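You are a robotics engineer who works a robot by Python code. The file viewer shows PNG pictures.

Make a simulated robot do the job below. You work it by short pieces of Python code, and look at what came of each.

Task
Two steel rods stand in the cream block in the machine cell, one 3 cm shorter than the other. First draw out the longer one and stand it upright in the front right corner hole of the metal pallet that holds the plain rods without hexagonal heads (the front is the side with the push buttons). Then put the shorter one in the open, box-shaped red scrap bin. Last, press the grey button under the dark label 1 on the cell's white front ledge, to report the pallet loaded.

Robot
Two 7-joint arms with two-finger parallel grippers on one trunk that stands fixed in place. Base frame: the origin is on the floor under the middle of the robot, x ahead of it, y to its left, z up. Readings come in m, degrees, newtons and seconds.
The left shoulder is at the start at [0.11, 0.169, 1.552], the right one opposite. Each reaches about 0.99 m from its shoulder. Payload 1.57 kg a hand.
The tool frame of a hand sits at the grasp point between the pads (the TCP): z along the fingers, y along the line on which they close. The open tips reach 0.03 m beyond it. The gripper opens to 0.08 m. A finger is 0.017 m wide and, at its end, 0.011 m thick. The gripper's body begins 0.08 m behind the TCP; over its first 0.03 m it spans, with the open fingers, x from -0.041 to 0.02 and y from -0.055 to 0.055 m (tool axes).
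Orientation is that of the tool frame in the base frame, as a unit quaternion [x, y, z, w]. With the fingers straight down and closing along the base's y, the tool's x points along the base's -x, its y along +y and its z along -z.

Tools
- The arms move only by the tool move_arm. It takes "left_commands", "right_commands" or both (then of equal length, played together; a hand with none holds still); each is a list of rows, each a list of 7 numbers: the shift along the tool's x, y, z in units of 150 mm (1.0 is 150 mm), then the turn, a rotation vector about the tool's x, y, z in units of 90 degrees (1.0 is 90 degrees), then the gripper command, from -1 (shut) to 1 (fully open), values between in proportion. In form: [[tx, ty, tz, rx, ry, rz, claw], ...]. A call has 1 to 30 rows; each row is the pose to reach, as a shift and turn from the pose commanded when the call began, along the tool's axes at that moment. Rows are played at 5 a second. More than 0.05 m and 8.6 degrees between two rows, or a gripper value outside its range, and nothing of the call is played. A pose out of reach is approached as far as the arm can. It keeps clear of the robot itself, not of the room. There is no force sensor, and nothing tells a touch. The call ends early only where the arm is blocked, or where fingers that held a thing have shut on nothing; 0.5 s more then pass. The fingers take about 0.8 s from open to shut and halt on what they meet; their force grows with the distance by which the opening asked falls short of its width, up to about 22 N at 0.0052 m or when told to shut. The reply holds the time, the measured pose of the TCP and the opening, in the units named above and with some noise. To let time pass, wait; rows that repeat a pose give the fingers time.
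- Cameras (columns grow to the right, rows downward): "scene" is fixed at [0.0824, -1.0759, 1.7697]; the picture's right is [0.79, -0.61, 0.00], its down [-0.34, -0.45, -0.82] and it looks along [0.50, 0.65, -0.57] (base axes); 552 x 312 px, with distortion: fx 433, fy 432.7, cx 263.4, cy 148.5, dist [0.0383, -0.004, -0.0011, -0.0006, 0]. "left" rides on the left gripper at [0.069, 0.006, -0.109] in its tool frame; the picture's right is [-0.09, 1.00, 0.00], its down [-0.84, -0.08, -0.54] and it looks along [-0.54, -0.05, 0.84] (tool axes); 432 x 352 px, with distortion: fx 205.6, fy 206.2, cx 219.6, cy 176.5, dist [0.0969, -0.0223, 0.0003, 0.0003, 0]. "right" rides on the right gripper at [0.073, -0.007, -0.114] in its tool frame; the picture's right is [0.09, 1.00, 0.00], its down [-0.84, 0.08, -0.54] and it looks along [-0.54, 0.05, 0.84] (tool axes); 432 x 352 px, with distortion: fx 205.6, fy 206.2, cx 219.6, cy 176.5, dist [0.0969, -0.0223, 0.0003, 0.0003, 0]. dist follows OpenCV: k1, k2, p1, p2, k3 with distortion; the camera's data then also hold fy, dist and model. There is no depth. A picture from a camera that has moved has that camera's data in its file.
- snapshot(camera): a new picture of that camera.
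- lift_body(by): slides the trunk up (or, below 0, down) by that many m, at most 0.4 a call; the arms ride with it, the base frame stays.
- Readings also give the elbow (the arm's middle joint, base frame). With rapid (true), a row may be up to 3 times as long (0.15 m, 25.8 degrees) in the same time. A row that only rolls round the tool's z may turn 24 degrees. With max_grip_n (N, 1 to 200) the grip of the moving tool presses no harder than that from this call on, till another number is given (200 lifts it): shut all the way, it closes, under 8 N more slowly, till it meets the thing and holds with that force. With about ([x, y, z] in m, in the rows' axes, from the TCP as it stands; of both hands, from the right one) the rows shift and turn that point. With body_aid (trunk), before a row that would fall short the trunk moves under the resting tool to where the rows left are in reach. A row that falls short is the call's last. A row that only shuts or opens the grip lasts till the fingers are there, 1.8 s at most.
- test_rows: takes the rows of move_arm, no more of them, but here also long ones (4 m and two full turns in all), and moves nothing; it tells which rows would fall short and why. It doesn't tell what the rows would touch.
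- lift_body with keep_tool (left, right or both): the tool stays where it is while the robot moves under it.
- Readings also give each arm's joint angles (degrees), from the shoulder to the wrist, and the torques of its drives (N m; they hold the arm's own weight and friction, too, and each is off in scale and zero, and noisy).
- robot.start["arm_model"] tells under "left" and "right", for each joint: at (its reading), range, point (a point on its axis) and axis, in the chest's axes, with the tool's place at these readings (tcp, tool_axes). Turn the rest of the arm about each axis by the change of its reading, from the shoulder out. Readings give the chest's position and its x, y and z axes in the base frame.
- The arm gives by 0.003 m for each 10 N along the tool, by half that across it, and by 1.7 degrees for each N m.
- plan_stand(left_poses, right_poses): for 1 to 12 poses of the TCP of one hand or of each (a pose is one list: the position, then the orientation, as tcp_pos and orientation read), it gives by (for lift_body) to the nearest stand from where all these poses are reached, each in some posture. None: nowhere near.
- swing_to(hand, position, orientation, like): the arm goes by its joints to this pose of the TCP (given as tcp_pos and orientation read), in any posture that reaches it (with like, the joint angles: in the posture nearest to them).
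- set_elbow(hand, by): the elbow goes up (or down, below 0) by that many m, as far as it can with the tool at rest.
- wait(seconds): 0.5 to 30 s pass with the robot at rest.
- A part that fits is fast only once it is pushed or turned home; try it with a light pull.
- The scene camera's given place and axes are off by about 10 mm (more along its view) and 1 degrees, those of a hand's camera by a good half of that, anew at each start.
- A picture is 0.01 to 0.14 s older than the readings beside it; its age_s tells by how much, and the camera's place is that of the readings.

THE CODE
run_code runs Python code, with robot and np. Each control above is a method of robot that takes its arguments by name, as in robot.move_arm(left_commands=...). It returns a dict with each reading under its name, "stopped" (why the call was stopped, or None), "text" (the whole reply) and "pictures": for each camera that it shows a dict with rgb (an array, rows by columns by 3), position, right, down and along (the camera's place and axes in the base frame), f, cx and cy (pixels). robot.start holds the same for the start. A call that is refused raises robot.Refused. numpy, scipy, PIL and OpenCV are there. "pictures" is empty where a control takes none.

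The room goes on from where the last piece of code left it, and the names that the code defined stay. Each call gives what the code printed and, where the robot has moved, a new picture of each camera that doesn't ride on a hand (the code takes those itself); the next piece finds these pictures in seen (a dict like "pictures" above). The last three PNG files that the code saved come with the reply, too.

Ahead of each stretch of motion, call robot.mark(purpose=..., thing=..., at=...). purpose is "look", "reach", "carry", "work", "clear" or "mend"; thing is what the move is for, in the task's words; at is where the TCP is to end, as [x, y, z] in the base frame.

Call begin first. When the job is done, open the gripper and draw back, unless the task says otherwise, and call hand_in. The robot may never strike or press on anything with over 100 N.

Request:
begin()

```text
The code runs in /workdir/runs/start0.
clock: 0.0
left_tcp_pos: [0.6832, -0.0013, 1.2874]
left_orientation: [0.0, 1.0, 0.0, -0.001]
left_grip_width: 0.0801
left_joint angles: [5.5, 36.4, -14.2, 1.9, 9.9, -38.0, 25.6]
left_joint torques: [0.73, 13.53, 2.21, 3.43, 0.08, -0.07, -0.17]
left_elbow: [0.5067, 0.0842, 1.5186]
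right_tcp_pos: [0.5193, -0.4878, 1.2861]
right_orientation: [0.001, 1.0, 0.0, 0.0]
right_grip_width: 0.08
right_joint angles: [-19.7, 37.4, 35.3, 5.8, -23.8, -39.5, -61.5]
right_joint torques: [-0.12, 7.25, -3.53, 2.89, 0.01, 0.14, -0.09]
right_elbow: [0.4245, -0.3221, 1.5048]
trunk travel left (down, up): [-0.866, 0.024]
chest position: [0.0054, -0.001, 1.4665]
chest axes: [[1.0, 0.0, -0.0034], [0.0, 1.0, 0.0009], [0.0034, -0.0009, 1.0]]
at 0 s; pictures: scene
```

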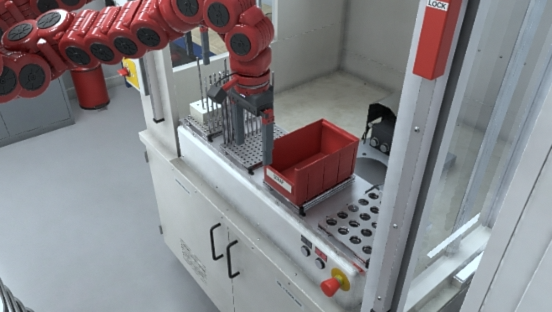

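```python
from PIL import Image
import cv2, json
print({k:v for k,v in robot.start.items() if k not in('pictures','text')})
def save(p,name,s=3):
    im=Image.fromarray(p['rgb']); im=im.resize((im.width*s,im.height*s),Image.BICUBIC); im.save(name)
P={}
for c in ['scene','left','right']:
    r=robot.snapshot(camera=c); p=r['pictures'][c]; P[c]=p
    print(c,{k:v for k,v in p.items() if k!='rgb'})
    save(p,c+'.png')
```

```text
{'stopped': None, 'clock': 0.0, 'left_tcp_pos': [0.6832, -0.0013, 1.2874], 'left_orientation': [0.0, 1.0, 0.0, -0.001], 'left_grip_width': 0.0801, 'left_joint angles': [5.5, 36.4, -14.2, 1.9, 9.9, -38.0, 25.6], 'left_joint torques': [0.73, 13.53, 2.21, 3.43, 0.08, -0.07, -0.17], 'left_elbow': [0.5067, 0.0842, 1.5186], 'right_tcp_pos': [0.5193, -0.4878, 1.2861], 'right_orientation': [0.001, 1.0, 0.0, 0.0], 'right_grip_width': 0.08, 'right_joint angles': [-19.7, 37.4, 35.3, 5.8, -23.8, -39.5, -61.5], 'right_joint torques': [-0.12, 7.25, -3.53, 2.89, 0.01, 0.14, -0.09], 'right_elbow': [0.4245, -0.3221, 1.5048], 'trunk travel left (down, up)': [-0.866, 0.024], 'chest position': [0.0054, -0.001, 1.4665], 'chest axes': [[1.0, 0.0, -0.0034], [0.0, 1.0, 0.0009], [0.0034, -0.0009, 1.0]], 'arm_model': {'left': {'at': [5.5, 36.4, -14.22, 1.88, 9.87, -38.04, 25.64], 'range': [[-141.0, 141.0], [-24.0, 37.0], [-36.0, 36.0], [-17.0, 37.0], [-164.0, 164.0], [-39.0, 39.0], [-172.0, 172.0]], 'point': [[0.1047, 0.1707, 0.0858], [0.194, 0.1791, -0.0623], [0.3018, 0.1753, -0.0247], [0.4984, 0.0844, 0.0532], [0.5457, 0.0617, 0.077], [0.6731, 0.0005, 0.0409], [0.6734, 0.0004, -0.0191]], 'axis': [[-0.0034, 0.0009, 1.0], [0.2875, -2.9862, 0.0035], [-0.661, -0.0614, 1.8866], [-1.451, -3.6743, -0.6279], [-0.8206, 0.3947, -0.4133], [-1.2992, -2.7041, -0.0029], [-0.0051, 0.0014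, 1.0]], 'slides': [False, False, False, False, False, False, False], 'tcp': [0.6742, 0.0002, -0.1741], 'tool_axes': [[-1.0, 0.0004, -0.0051], [0.0004, 1.0, -0.0014], [0.0051, -0.0014, -1.0]]}, 'right': {'at': [-19.66, 37.39, 35.3, 5.78, -23.81, -39.52, -61.47], 'range': [[-141.0, 141.0], [-24.0, 37.0], [-36.0, 36.0], [-17.0, 37.0], [-164.0, 164.0], [-39.0, 39.0], [-172.0, 172.0]], 'point': [[0.1047, -0.168, 0.0861], [0.1905, -0.1377, -0.0595], [0.2927, -0.1364, -0.0197], [0.4176, -0.3183, 0.0412], [0.4416, -0.3627, 0.0689], [0.5091, -0.4867, 0.0401], [0.5095, -0.4868, -0.0199]], 'axis': [[0.0034, -0.0009, -1.0], [1.0091, -2.8252, 0.0058], [0.7174, 0.2524, -1.8498], [-2.8383, -2.4276, -1.432], [0.4168, -0.7712, 0.4812], [-2.6357, -1.4329, -0.0135], [0.0056, -0.0009, -1.0]], 'slides': [False, False, False, False, False, False, False], 'tcp': [0.5103, -0.4869, -0.1748], 'tool_axes': [[-1.0, 0.0, -0.0056], [0.0001, 1.0, -0.0009], [0.0056, -0.0009, -1.0]]}}}
scene {'position': array([ 0.0824, -1.0759,  1.7697]), 'right': array([ 0.7936, -0.6084,  0.    ]), 'down': array([-0.3442, -0.4489, -0.8246]), 'along': array([ 0.5017,  0.6544, -0.5657]), 'f': 433.0, 'cx': 263.4, 'cy': 148.5, 'fy': 432.7, 'dist': array([ 0.0383, -0.004 , -0.0011, -0.0006,  0.    ]), 'model': 'radial', 'age_s': 0.032}
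left {'position': array([0.6132, 0.0047, 1.396 ]), 'right': array([ 9.340e-02,  9.956e-01, -5.000e-04]), 'down': array([ 0.8381, -0.0783,  0.5399]), 'along': array([ 0.5375, -0.0509, -0.8417]), 'f': 205.6, 'cx': 219.6, 'cy': 176.5, 'fy': 206.2, 'dist': array([ 0.0969, -0.0223,  0.0003,  0.0003,  0.    ]), 'model': 'radial', 'age_s': 0.04}
right {'position': array([ 0.446 , -0.4954,  1.4019]), 'right': array([-9.260e-02,  9.957e-01,  2.000e-04]), 'down': array([0.8372, 0.0778, 0.5413]), 'along': array([ 0.539 ,  0.0503, -0.8409]), 'f': 205.6, 'cx': 219.6, 'cy': 176.5, 'fy': 206.2, 'dist': array([ 0.0969, -0.0223,  0.0003,  0.0003,  0.    ]), 'model': 'radial', 'age_s': 0.042}
at 0 s; pictures: scene.png, left.png, right.png
```

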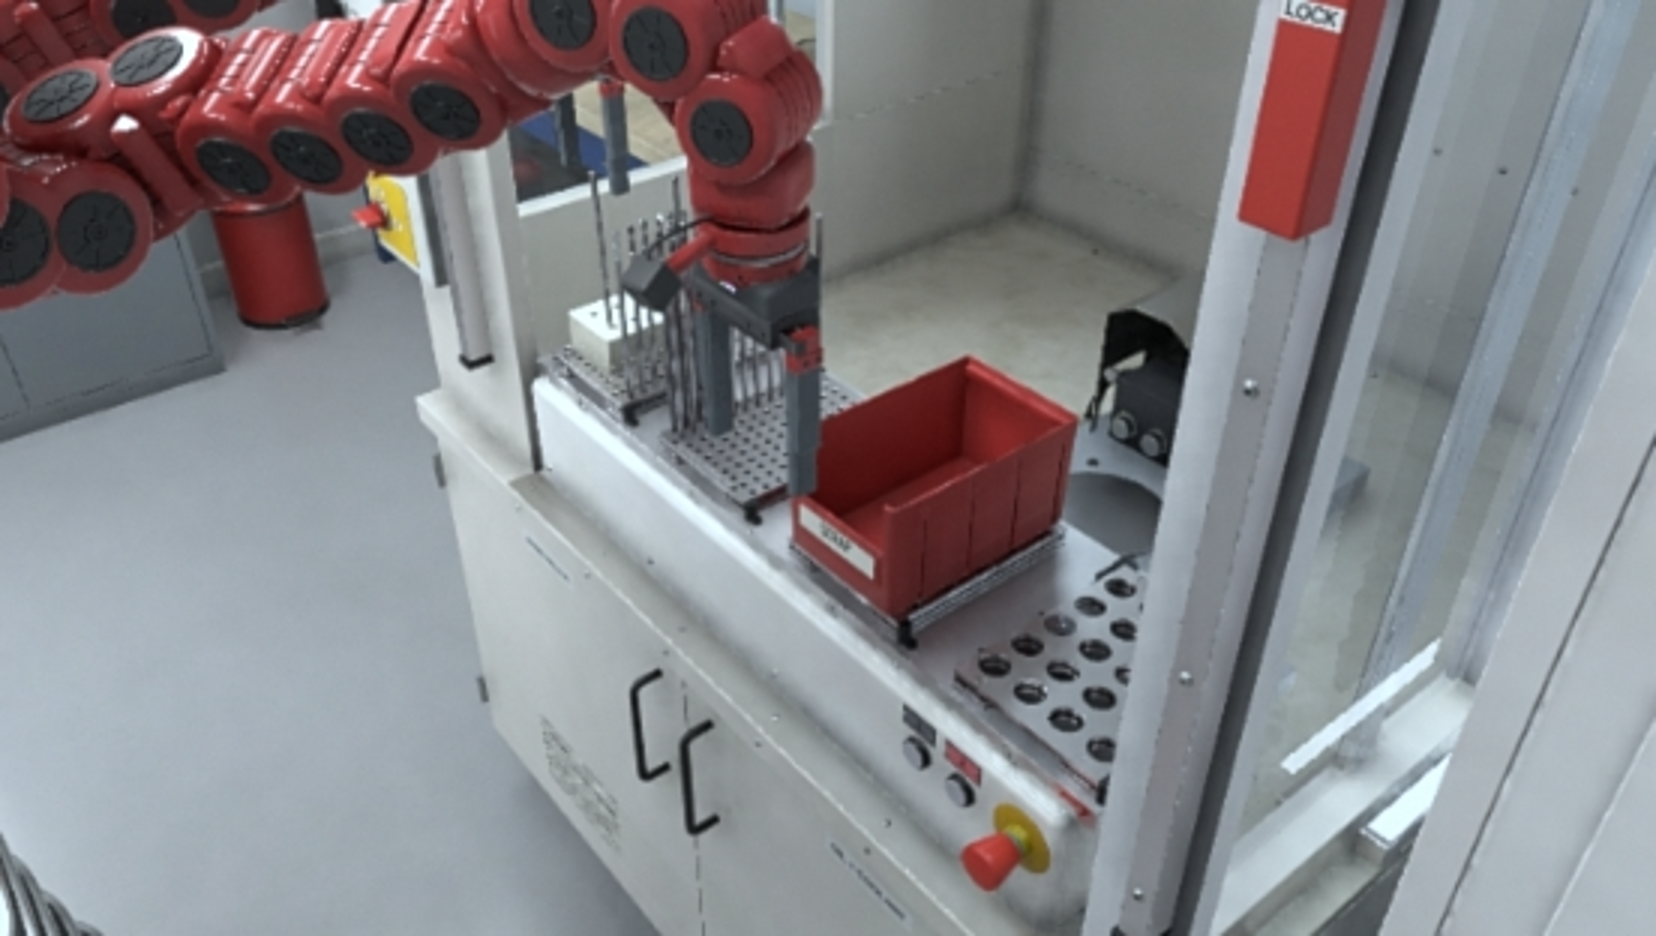

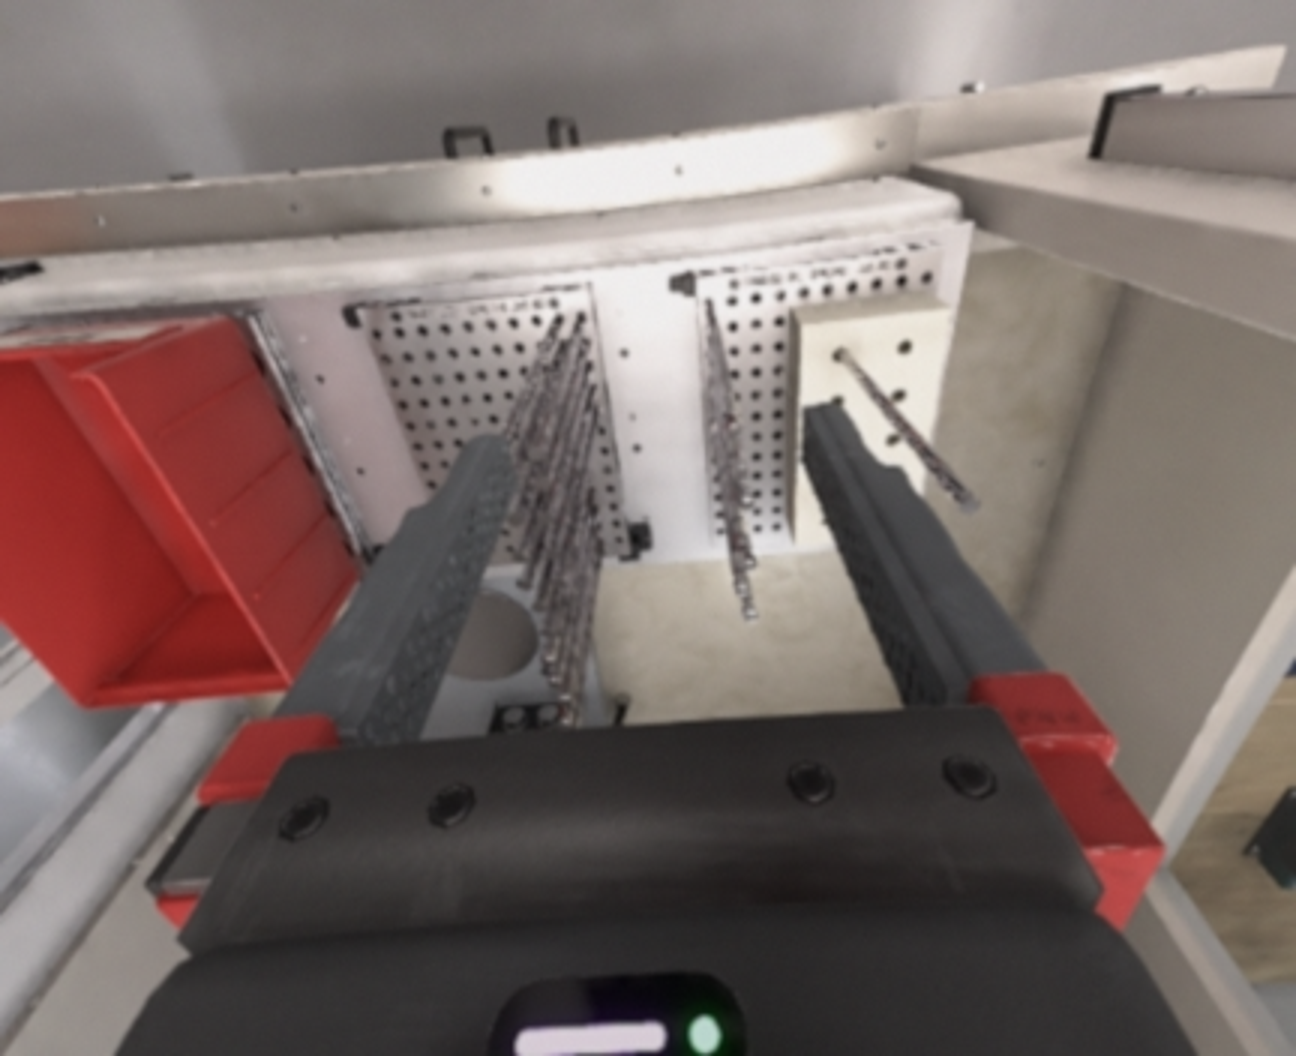

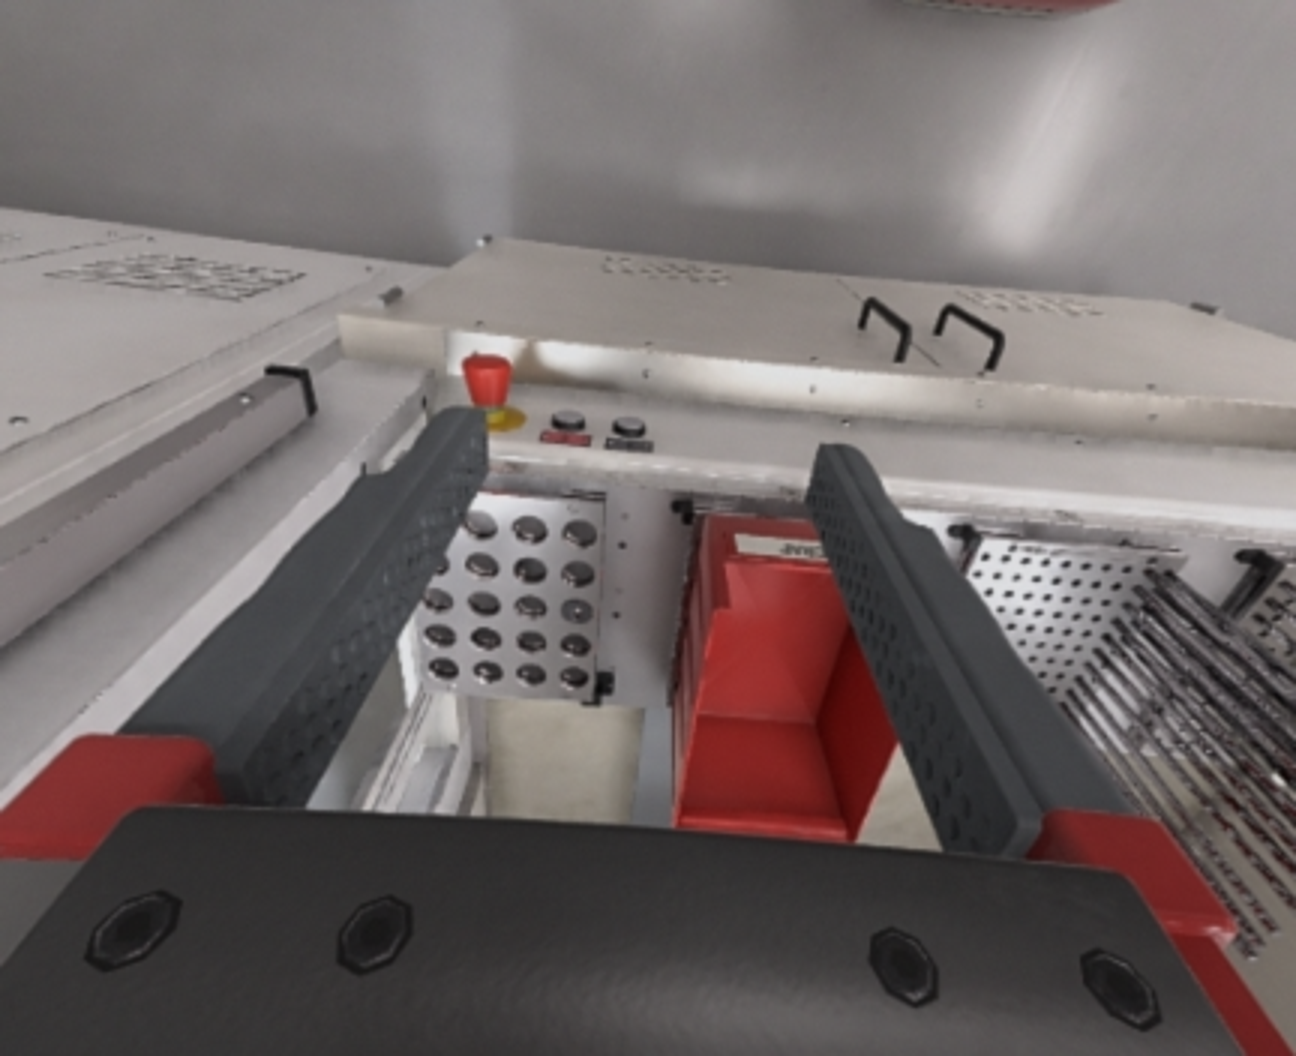

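```python
from scipy.spatial.transform import Rotation as Rot
from PIL import ImageDraw
def snap(c,n=8):
    acc=[];ps=[]
    for i in range(n):
        p=robot.snapshot(camera=c)['pictures'][c]; acc.append(p['rgb'].astype(float)); ps.append(p)
    q=dict(p); q['rgbf']=np.mean(acc,0); q['rgb']=np.clip(q['rgbf']+.5,0,255).astype(np.uint8)
    for k in ['position','right','down','along']:
        q[k]=np.mean([a[k] for a in ps],0)
    return q
def KM(p): return np.array([[p['f'],0,p['cx']],[0,p['fy'],p['cy']],[0,0,1.]])
def RC(p): return np.array([p['right'],p['down'],p['along']]).T
def ray(p,u,v):
    n=cv2.undistortPointsIter(np.array([[[u,v]]],float),KM(p),np.array(p['dist'],float),None,None,(3,100,1e-10))[0,0]
    d=RC(p)@np.array([n[0],n[1],1.]); return d/np.linalg.norm(d)
def proj(p,X):
    X=np.atleast_2d(np.array(X,float)); c=(X-p['position'])@RC(p)
    return cv2.projectPoints(c,np.zeros(3),np.zeros(3),KM(p),np.array(p['dist'],float))[0][:,0]
def onz(p,u,v,z):
    d=ray(p,u,v); return p['position']+d*(z-p['position'][2])/d[2]
def tri(*obs):
    A=np.zeros((3,3));b=np.zeros(3);L=[]
    for p,u,v in obs:
        d=ray(p,u,v);M=np.eye(3)-np.outer(d,d);A+=M;b+=M@p['position'];L.append((M,p['position']))
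    X=np.linalg.solve(A,b); return X,[round(float(np.linalg.norm(M@(X-o))),4) for M,o in L]
def crop(p,box,name,s=8,step=10,marks=None,gamma=1):
    x0,y0,x1,y1=box
    a=p['rgb'][y0:y1,x0:x1]
    if gamma!=1: a=(255*(a/255.)**gamma).astype(np.uint8)
    im=Image.fromarray(a).resize(((x1-x0)*s,(y1-y0)*s),Image.BICUBIC)
    d=ImageDraw.Draw(im)
    for x in range((x0//step+1)*step,x1,step):
        X=(x-x0+.5)*s; d.line([X,0,X,8],fill=(255,255,0)); d.text((X+2,8),str(x),fill=(255,255,0))
    for y in range((y0//step+1)*step,y1,step):
        Y=(y-y0+.5)*s; d.line([0,Y,8,Y],fill=(255,255,0)); d.text((10,Y-5),str(y),fill=(255,255,0))
    if marks is not None:
        for u,v in marks:
            X=(u-x0+.5)*s;Y=(v-y0+.5)*s; d.line([X-5,Y,X+5,Y],fill=(0,255,0)); d.line([X,Y-5,X,Y+5],fill=(0,255,0))
    im.save(name)
S0=snap('scene');L0=snap('left');R0=snap('right')
crop(S0,(170,45,300,185),'a.png',8)
crop(L0,(215,65,345,215),'b.png',8)
crop(L0,(105,80,235,250),'c.png',7)
print(robot.snapshot(camera='left')['text'])
```

```text
taken
at 0 s; pictures: a.png, b.png, c.png
```

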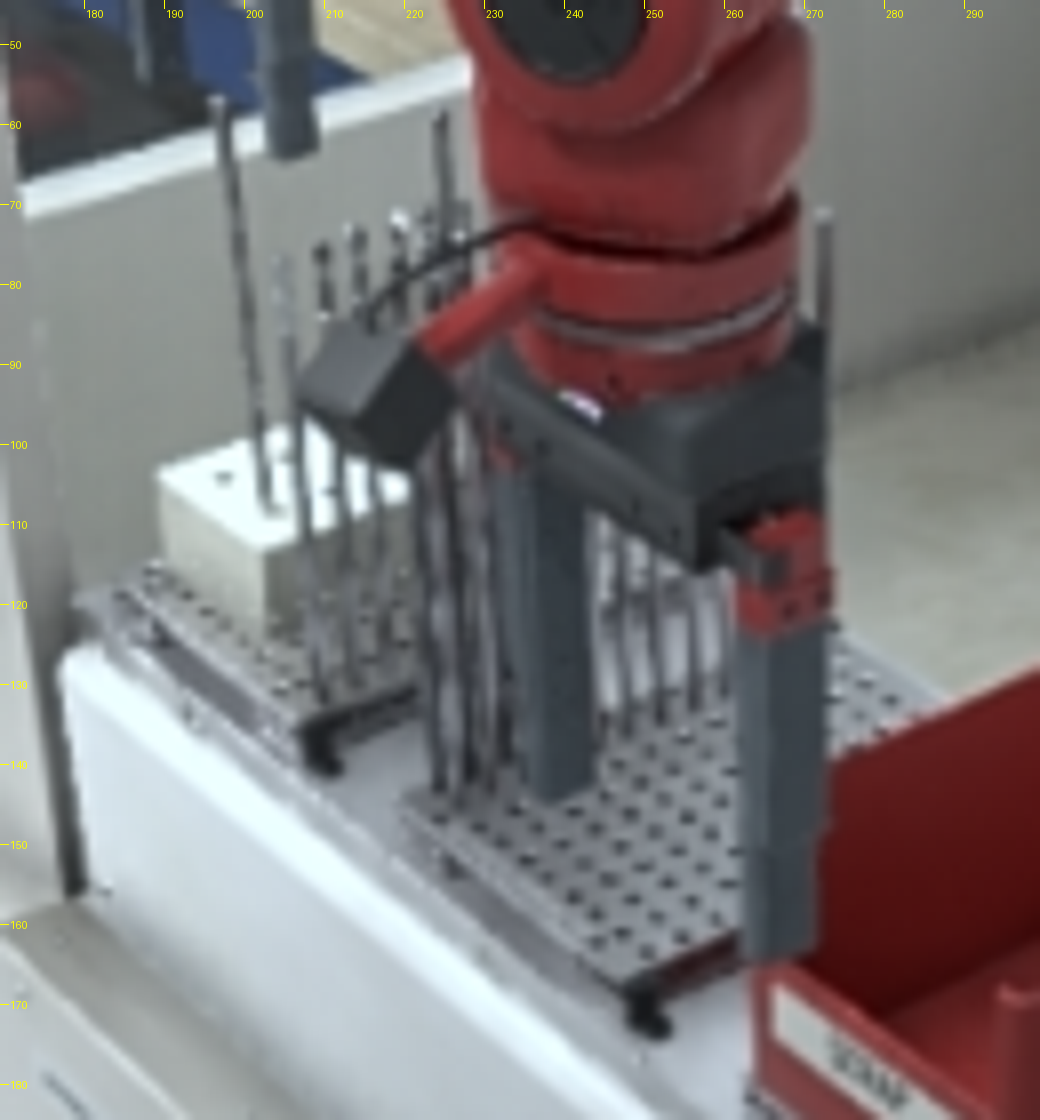

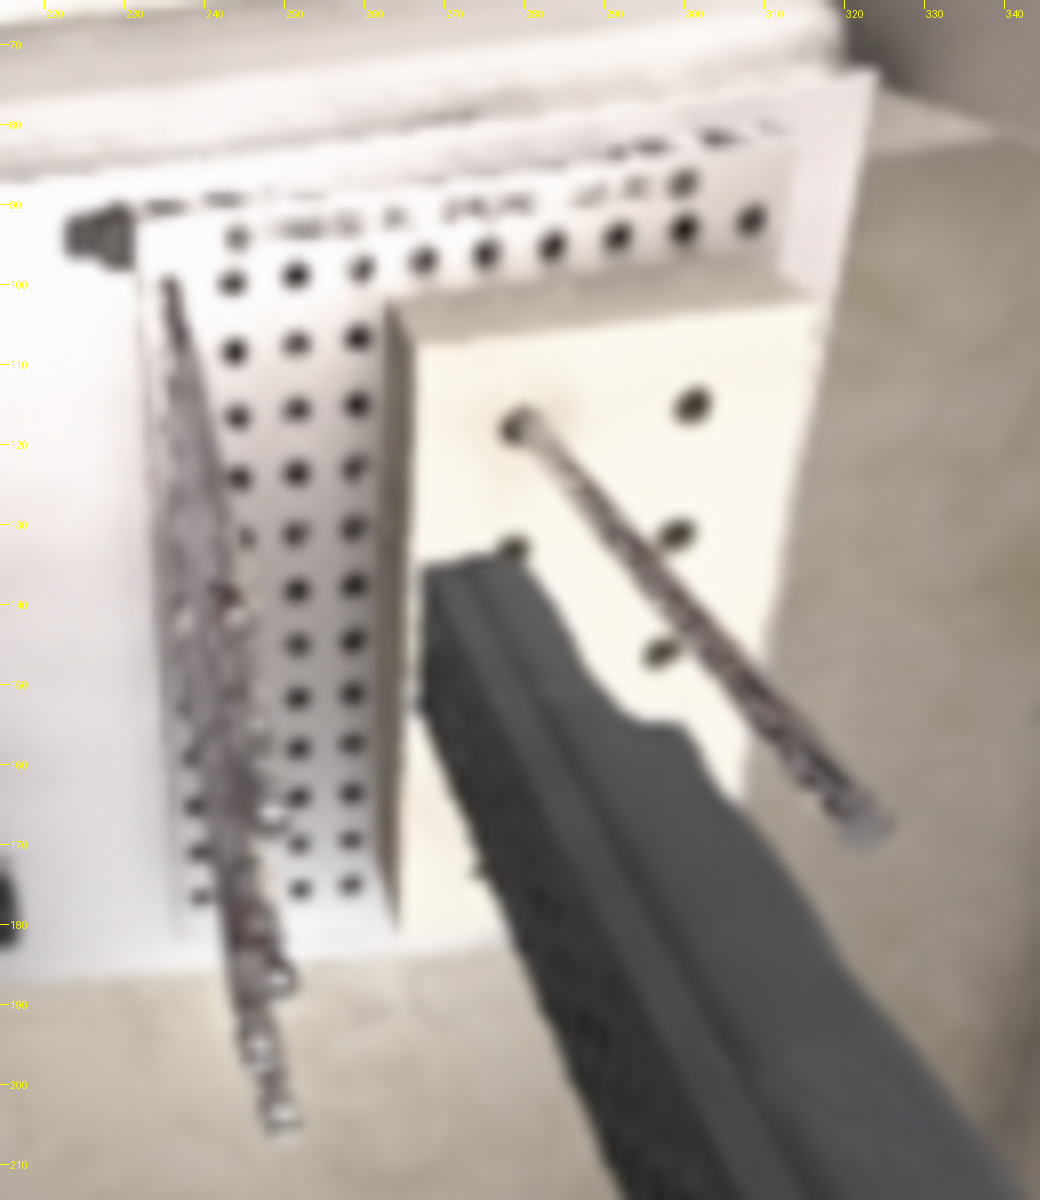

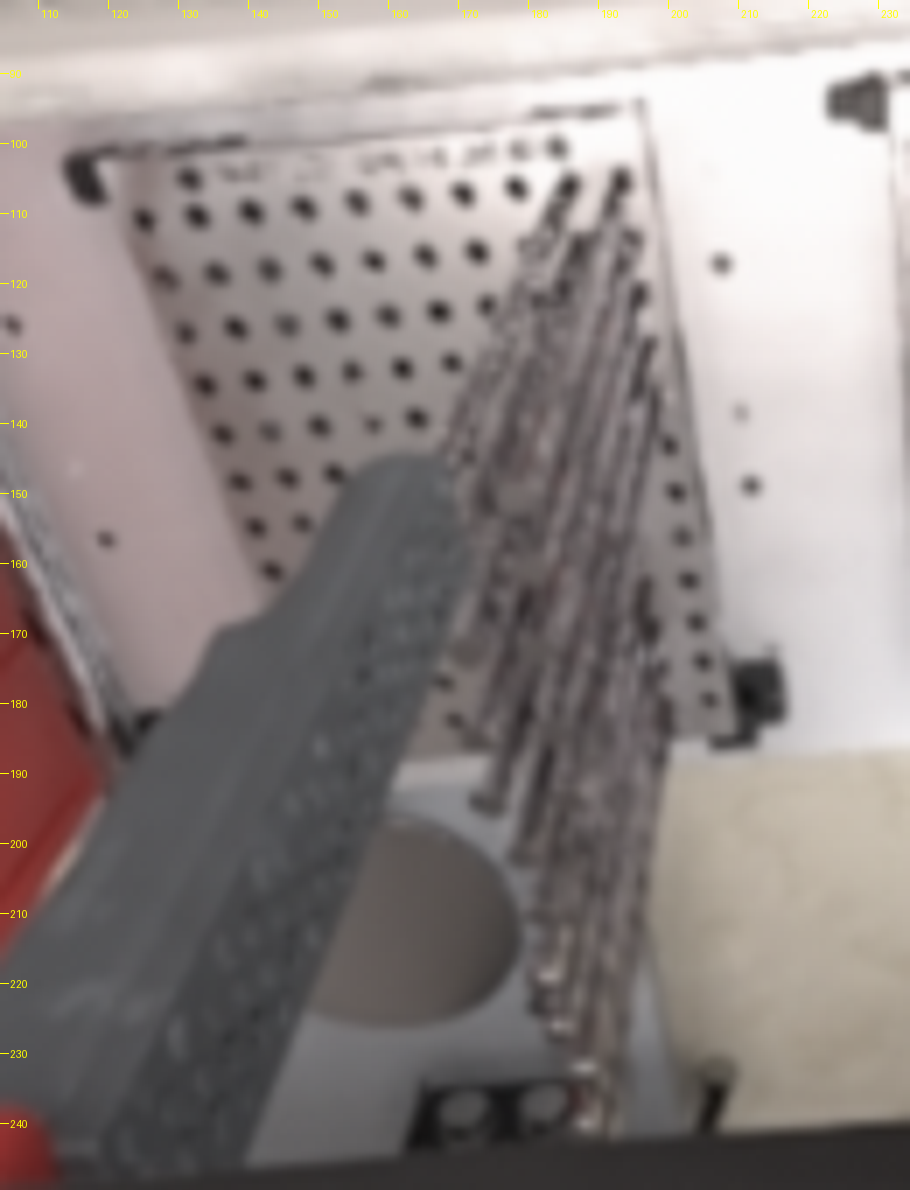

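```python
np.set_printoptions(precision=4,suppress=True)
print('rod1 top',tri((S0,196.7,57.2),(L0,322.5,167.5)))
print('rod1 base',tri((S0,203,108.3),(L0,279.3,117.5)))
print('hole',tri((S0,197.5,104),(L0,301,115)))
print('blk corner',tri((S0,202.5,113),(L0,266.5,107.5)),tri((S0,189,103.3),(L0,317,102)))
crop(R0,(305,165,432,330),'a.png',7)
crop(S0,(215,120,290,180),'b.png',14)
crop(R0,(140,105,240,175),'c.png',10)
```

```text
rod1 top (array([0.714 , 0.0906, 1.2277]), [0.0051, 0.0051])
rod1 base (array([0.7268, 0.1002, 1.0326]), [0.0064, 0.0064])
hole (array([0.7262, 0.1364, 1.0338]), [0.0064, 0.0064])
blk corner (array([0.7097, 0.0779, 1.0293]), [0.0051, 0.0051]) (array([0.7073, 0.1609, 1.0319]), [0.0076, 0.0076])
at 0 s; pictures: a.png, b.png, c.png
```

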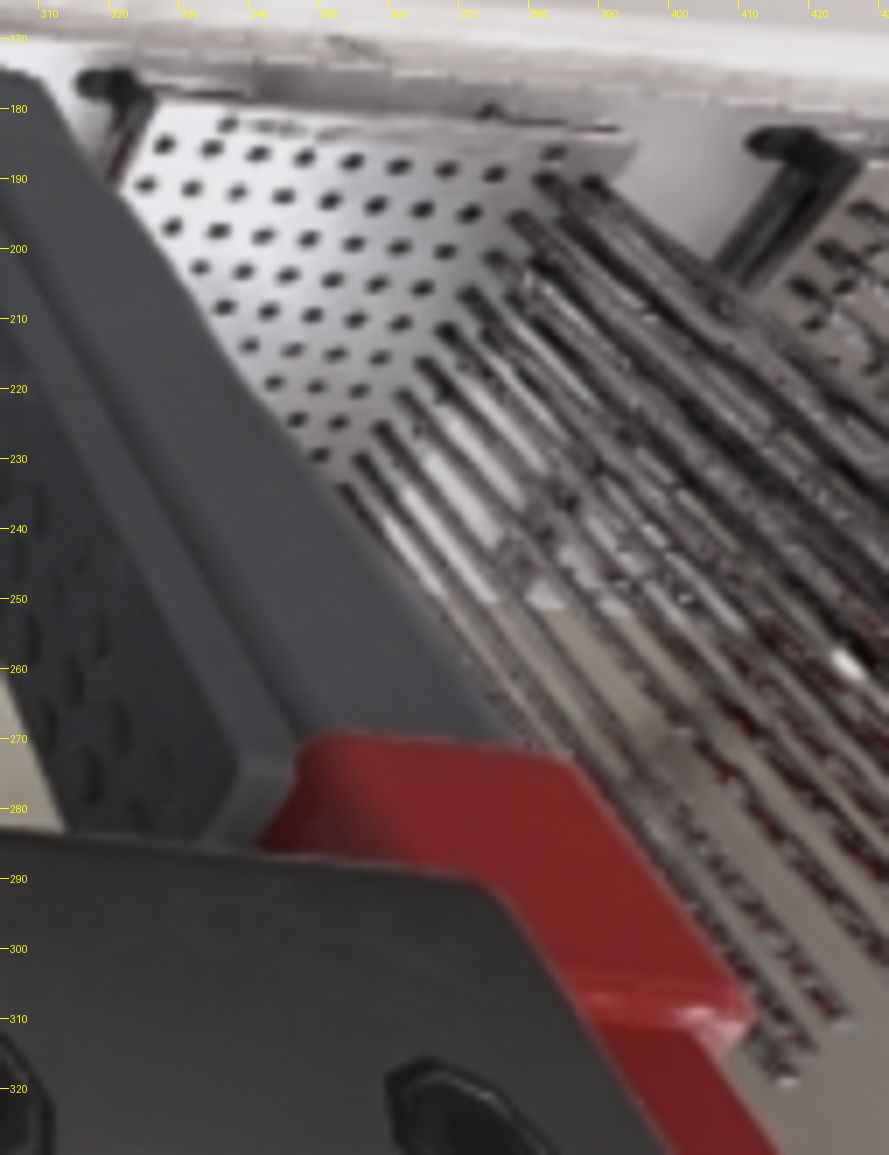

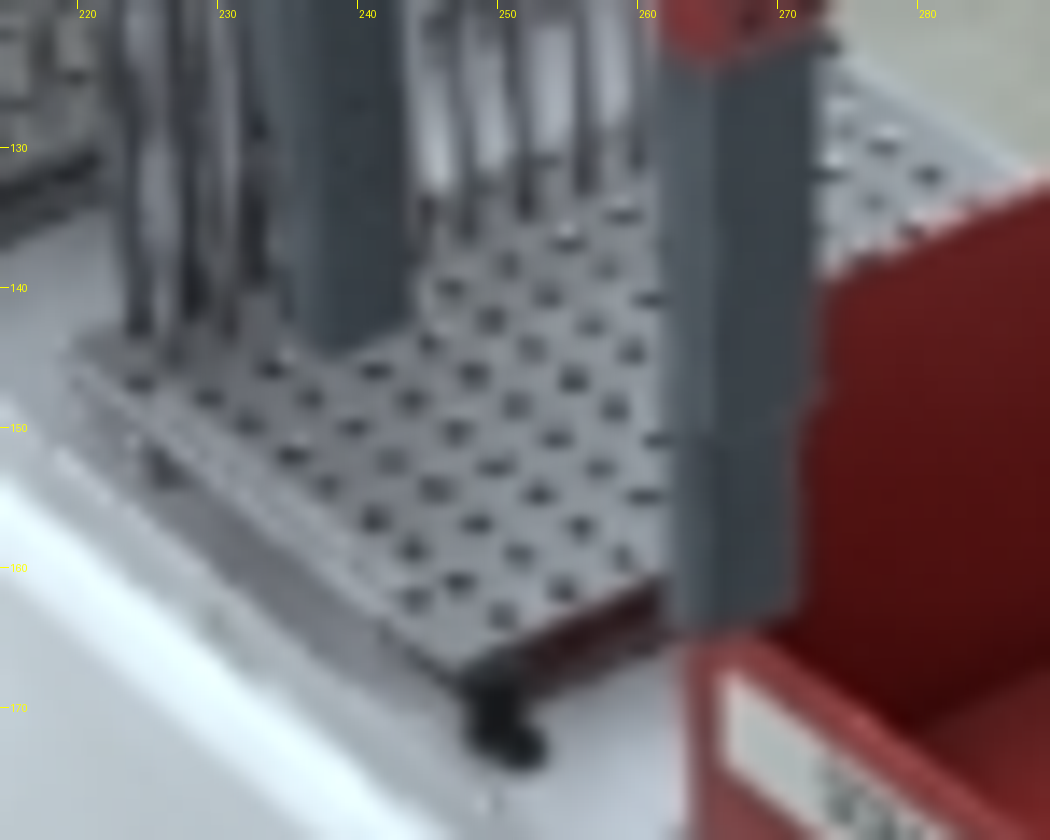

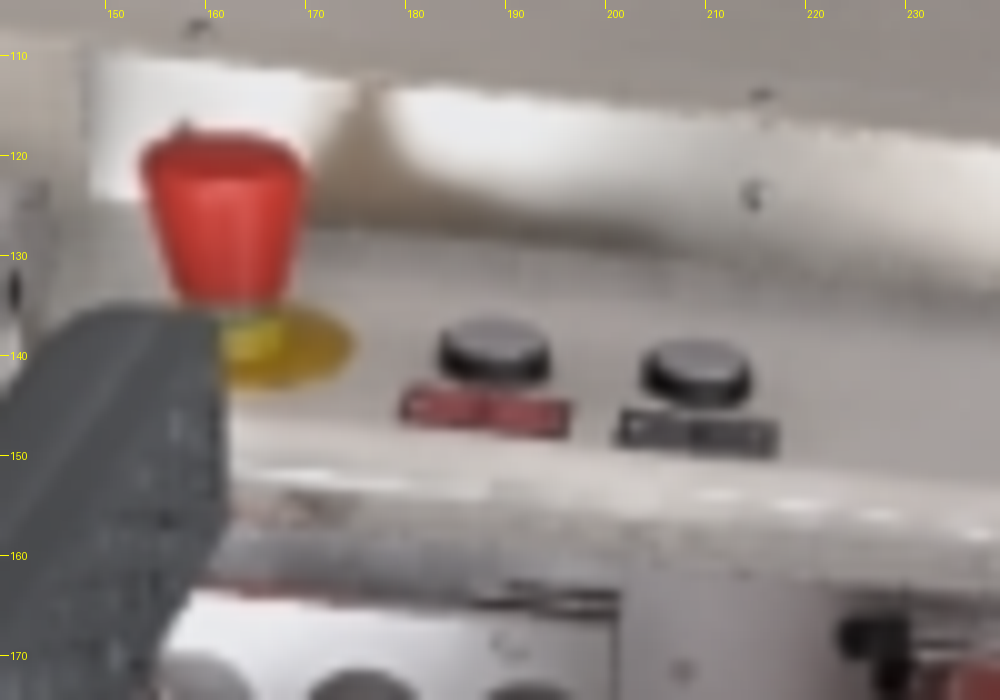

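```python
print('corner',tri((S0,250.4,163.4),(L0,125.2,110.8),(R0,328,185.2)), tri((L0,125.2,110.8),(R0,328,185.2)))
print('c7',tri((L0,178.3,106.3),(R0,375.2,189.4)))
print('btn',tri((S0,304.5,251),(R0,209.3,140.3)),tri((S0,318.8,264),(R0,189,138.3)))
from scipy.optimize import least_squares
from scipy import ndimage as ndi
def blob(p,u,v,r=3):
    g=p['rgbf'].mean(2)
    for it in range(2):
        x0,y0=int(round(u)),int(round(v))
        ys,xs=np.mgrid[y0-r:y0+r+1,x0-r:x0+r+1]; w=g[ys,xs]
        m=((xs-u)**2+(ys-v)**2)<=(r+.5)**2
        def f(a):
            dx=xs-a[0];dy=ys-a[1]
            return (a[2]+a[7]*dx+a[8]*dy-a[3]*np.exp(-.5*(a[4]**2*dx*dx+(a[5]*dy+a[6]*dx)**2))-w)[m]
        s=least_squares(f,[u,v,w.max(),w.max()-w.min(),2.4/r,2.4/r,0,0,0])
        if np.hypot(s.x[0]-u,s.x[1]-v)>r: return None
        u,v=s.x[:2]
    return u,v,s.x[3],np.std(s.fun)
def gridobs(p,seed,cells,r=3,tol=1.2):
    src=np.array(list(seed.keys()),float);dst=np.array(list(seed.values()),float)
    und=lambda d:cv2.undistortPoints(d[:,None,:].copy(),KM(p),np.array(p['dist'],float))[:,0]
    out={}
    for it in range(2):
        H,_=cv2.findHomography(src,und(dst))
        out={}
        for c in cells:
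            h=H@np.array([c[0],c[1],1.]);h/=h[2]
            uv=cv2.projectPoints(h[None],np.zeros(3),np.zeros(3),KM(p),np.array(p['dist'],float))[0][0,0]
            try:b=blob(p,*uv,r=r)
            except Exception: b=None
            if b and np.hypot(b[0]-uv[0],b[1]-uv[1])<tol and b[2]>25 and b[3]<0.12*b[2]: out[c]=b[:2]
        src=np.array(list(out.keys()),float);dst=np.array(list(out.values()))
    return out
allc=[(i,j) for i in range(12) for j in range(10)]
A_L0=gridobs(L0,{(0,0):(125.2,110.8),(0,7):(178.3,106.3),(7,0):(143.4,161),(11,9):(206,179.4),(4,4):(164,139.3)},allc)
A_R0=gridobs(R0,{(0,0):(328,185.2),(0,7):(375.2,189.4),(1,0):(325.3,190.9),(4,3):(336.6,208.3),(4,7):(361.6,210.6)},allc,r=2)
B_L0=gridobs(L0,{(0,1):(243.6,99.7),(0,9):(308.4,91.9),(11,2):(252,175.6),(11,3):(258.3,175),(2,3):(259.2,115)},allc)
A_S0=gridobs(S0,{(0,0):(250.4,163.4),(0,7):(229.3,147.9),(2,0):(258.9,159.4),(0,3):(241.2,156.6),(4,4):(255.4,146.7)},[(i,j) for i in range(6) for j in range(8)],r=2,tol=.8)
print(len(A_L0),len(A_R0),len(B_L0),len(A_S0))
crop(L0,(110,70,330,200),'a.png',6,marks=list(A_L0.values())+list(B_L0.values()))
crop(R0,(305,165,432,250),'b.png',7,marks=A_R0.values())
crop(S0,(215,120,290,180),'c.png',14,marks=A_S0.values())
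```

```text
corner (array([ 0.7142, -0.1952,  0.9717]), [0.0061, 0.0023, 0.0083]) (array([ 0.7174, -0.1968,  0.9704]), [0.0051, 0.0051])
c7 (array([ 0.715 , -0.0879,  0.9774]), [0.0047, 0.0047])
btn (array([ 0.6652, -0.5019,  0.8794]), [0.0025, 0.0025]) (array([ 0.6657, -0.5568,  0.8778]), [0.0022, 0.0022])
50 52 37 32
at 0 s; pictures: a.png, b.png, c.png
```

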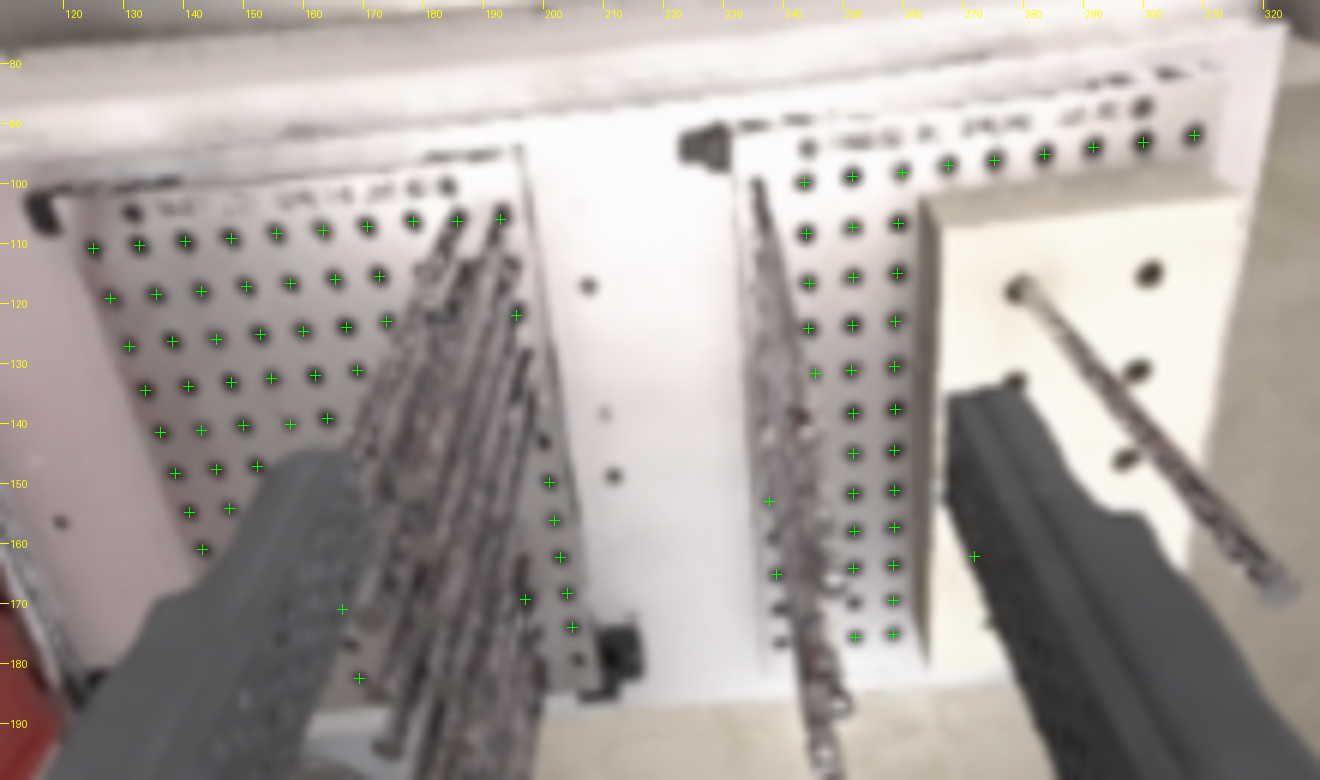

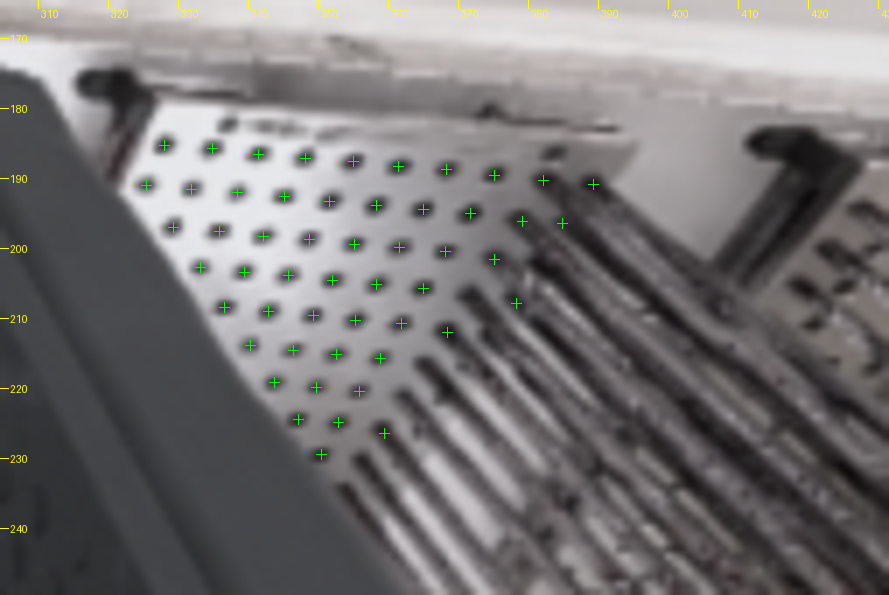

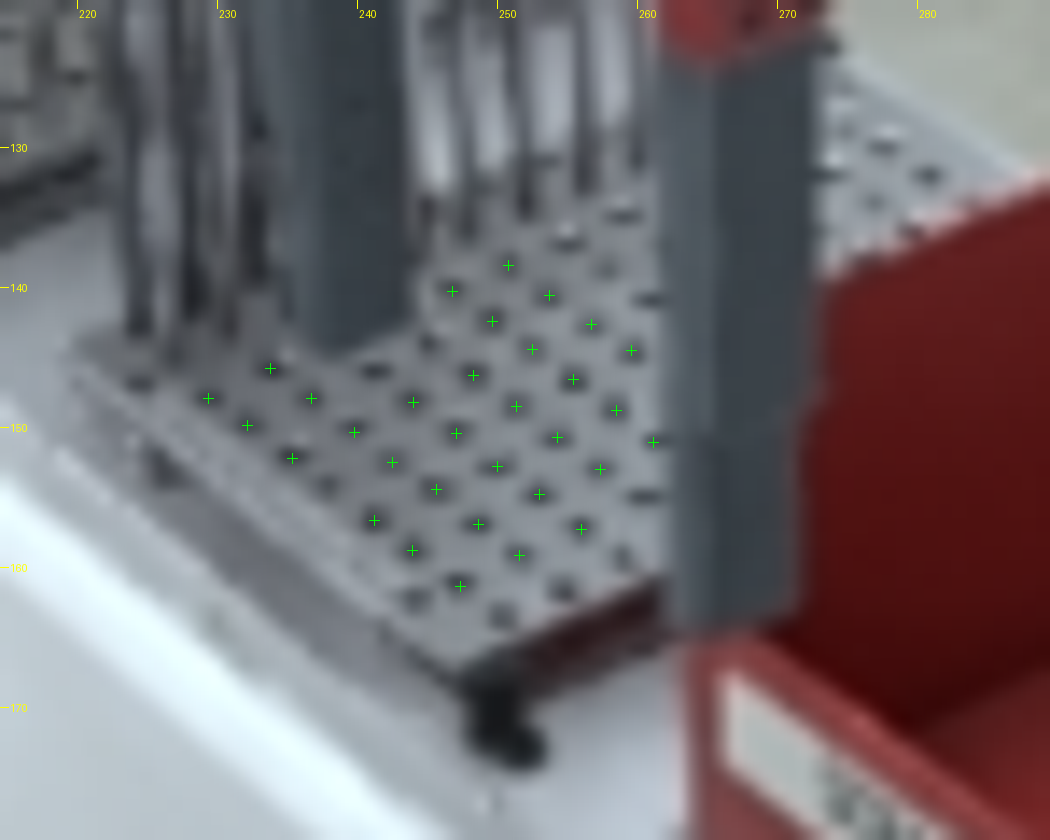

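```python
print(robot.snapshot(camera='left').keys())
A_L0={k:v for k,v in A_L0.items() if (k[1]<8 and k[0]<8) or (k[1]==9 and k[0]>4)}
A_R0={k:v for k,v in A_R0.items() if k[1]<8}
B_L0={k:v for k,v in B_L0.items() if k[0]==0 or k[1] in(2,3) or (k[1]==1 and k[0]<3)}
views={'S0':dict(p=S0,cam='scene',A=A_S0,B={},pts={'r1t':(196.7,57.2),'h00':(203,108.3),'h01':(197.5,104),'btn1':(304.5,251),'btn2':(318.8,264),'bc0':(202.5,113),'bc1':(189,103.3)}),
'L0':dict(p=L0,cam='left',A=A_L0,B=B_L0,pts={'r1t':(322.5,167.5),'h00':(279.5,117.5),'h01':(301,115),'bc0':(266.5,107.5),'bc1':(317,102)}),
'R0':dict(p=R0,cam='right',A=A_R0,B={},pts={'btn1':(209.3,140.3),'btn2':(189,138.3)})}
def orth(M):
    u,s,v=np.linalg.svd(M);return u@v
def corr(p,c,d=None):
    q=dict(p);R=orth(RC(p));q['position']=p['position']+R@c[:3];R=R@Rot.from_rotvec(c[3:]).as_matrix()
    if d is not None: q['position']=q['position']+d[:3];R=Rot.from_rotvec(d[3:]).as_matrix()@R
    q['right'],q['down'],q['along']=R.T;return q
def gridpt(g,which,ij):
    ij=np.atleast_2d(np.array(ij,float)); o=g[0:3] if which=='A' else g[6:9]
    c,s=np.cos(o[2]),np.sin(o[2]);a=ij[:,0]*g[4];b=ij[:,1]*g[5]
    return np.c_[o[0]+c*a-s*b,o[1]+s*a+c*b,np.full(len(a),g[3])]
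extra=[]
def BA(verbose=True):
    global SOL
    names=sorted({k for v in views.values() for k in v['pts']})
    names=[n for n in names if sum(n in v['pts'] for v in views.values())>1]
    init={'scene':np.zeros(6),'left':np.zeros(6),'right':np.zeros(6),'g':np.array([.715,-.196,0,.972,.017,.015,.715,.03,0])}
    for n in names: init[n]=tri(*[(v['p'],*v['pts'][n]) for v in views.values() if n in v['pts']])[0]
    for k,v in views.items():
        if v['cam']!='scene': init['d'+k]=np.zeros(6)
    for e in extra: init.update(e.get('init',{}))
    sl={};o=0
    for k,v in init.items(): sl[k]=slice(o,o+len(v));o+=len(v)
    def res(x):
        X={k:x[s] for k,s in sl.items()};r=[]
        r+=[X['scene']/np.r_[.008,.008,.014,[np.radians(.8)]*3]]
        for c in('left','right'): r+=[X[c]/np.r_[.004,.004,.007,[np.radians(.5)]*3]]
        Q={}
        for k,v in views.items():
            d=X.get('d'+k)
            if d is not None: r+=[d/np.r_[[.0005]*3,[np.radians(.12)]*3]]
            q=corr(v['p'],X[v['cam']],d);Q[k]=q
            for w in 'AB':
                if v[w]: r+=[((proj(q,gridpt(X['g'],w,list(v[w].keys())))-np.array(list(v[w].values())))/.25).ravel()]
            ns=[n for n in v['pts'] if n in names]
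            if ns: r+=[((proj(q,[X[n] for n in ns])-np.array([v['pts'][n] for n in ns]))/.6).ravel()]
        for e in extra: r+=[np.ravel(e['f'](X,Q))]
        return np.concatenate(r)
    s=least_squares(res,np.concatenate(list(init.values())),x_scale=.001,loss='soft_l1',f_scale=2)
    sd=np.sqrt(np.diag(np.linalg.pinv(s.jac.T@s.jac)))
    SOL={k:s.x[v] for k,v in sl.items()}
    for k,v in views.items(): v['q']=corr(v['p'],SOL[v['cam']],SOL.get('d'+k))
    if verbose:
        print('cost',s.cost,len(s.fun))
        for k in sl: print(k,SOL[k],'+-',sd[sl[k]])
BA()
```

```text
dict_keys(['stopped', 'text', 'taken', 'pictures'])
cost 34.442966471499105 362
scene [ 0.0056  0.0031  0.0071 -0.0039  0.0054  0.017 ] +- [0.0066 0.0062 0.0106 0.0044 0.0054 0.0054]
left [ 0.0005  0.0016 -0.0163 -0.0125 -0.0017  0.006 ] +- [0.0038 0.0034 0.0068 0.005  0.0045 0.005 ]
right [ 0.0002 -0.0021  0.0071  0.0098 -0.0046 -0.0096] +- [0.0034 0.0033 0.0064 0.0041 0.0053 0.0053]
g [ 0.7153 -0.204  -0.0012  0.9644  0.0172  0.0161  0.7156  0.0296 -0.0038] +- [0.0054 0.0032 0.0056 0.0074 0.0002 0.0002 0.0057 0.0042 0.0059]
bc0 [0.7226 0.0832 1.0129] +- [0.0059 0.0048 0.008 ]
bc1 [0.7233 0.1738 1.0127] +- [0.0062 0.0058 0.0085]
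btn1 [ 0.6665 -0.5068  0.8684] +- [0.0057 0.0045 0.0088]
btn2 [ 0.667  -0.5618  0.8668] +- [0.0057 0.0047 0.0087]
h00 [0.7432 0.1084 1.014 ] +- [0.0061 0.0051 0.0081]
h01 [0.7435 0.1481 1.0138] +- [0.0063 0.0055 0.0084]
r1t [0.7413 0.1114 1.2038] +- [0.006  0.0051 0.0069]
dL0 [-0.      0.      0.0001  0.     -0.0006 -0.0003] +- [0.0005 0.0005 0.0005 0.002  0.0021 0.0021]
dR0 [-0.      0.     -0.     -0.0005  0.0004  0.0003] +- [0.0005 0.0005 0.0005 0.0021 0.0021 0.0021]
at 0 s; pictures: none, as the robot has not moved
```

```python
qs,ql,qr=[views[k]['q'] for k in('S0','L0','R0')]
for uv in[(279.5,117.5),(278.6,133),(301,115),(299,131),(297,146),(275,173)]: print(uv,onz(ql,*uv,1.014))
def ony(p,u,v,y):
    d=ray(p,u,v); return p['position']+d*(y-p['position'][1])/d[1]
for y in(.108,.148): print(ony(qs,224.6,58.5,y))
print('hex',ony(qs,205,76.5,.03),ony(qs,209.7,74.5,.03))
print('plain',ony(qs,272.5,71,-.204+8*.016),tri((qs,272.5,71),(qr,417,319)))
crop(S0,(255,110,370,220),'a.png',9)
crop(L0,(0,90,135,250),'b.png',7)
crop(R0,(215,160,315,290),'c.png',8)
```

```text
(279.5, 117.5) [0.7432 0.1084 1.014 ]
(278.6, 133) [0.7744 0.1088 1.014 ]
(301, 115) [0.7431 0.148  1.014 ]
(299, 131) [0.7747 0.1482 1.014 ]
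(297, 146) [0.8072 0.1481 1.014 ]
(275, 173) [0.8696 0.1066 1.014 ]
[0.8464 0.108  1.1722]
[0.8719 0.148  1.1522]
hex [0.7188 0.03   1.1717] [0.7365 0.03   1.1733]
plain [ 0.9078 -0.076   1.1729] (array([1.0454, 0.0979, 1.0769]), [0.0061, 0.0061])
at 0 s; pictures: a.png, b.png, c.png
```

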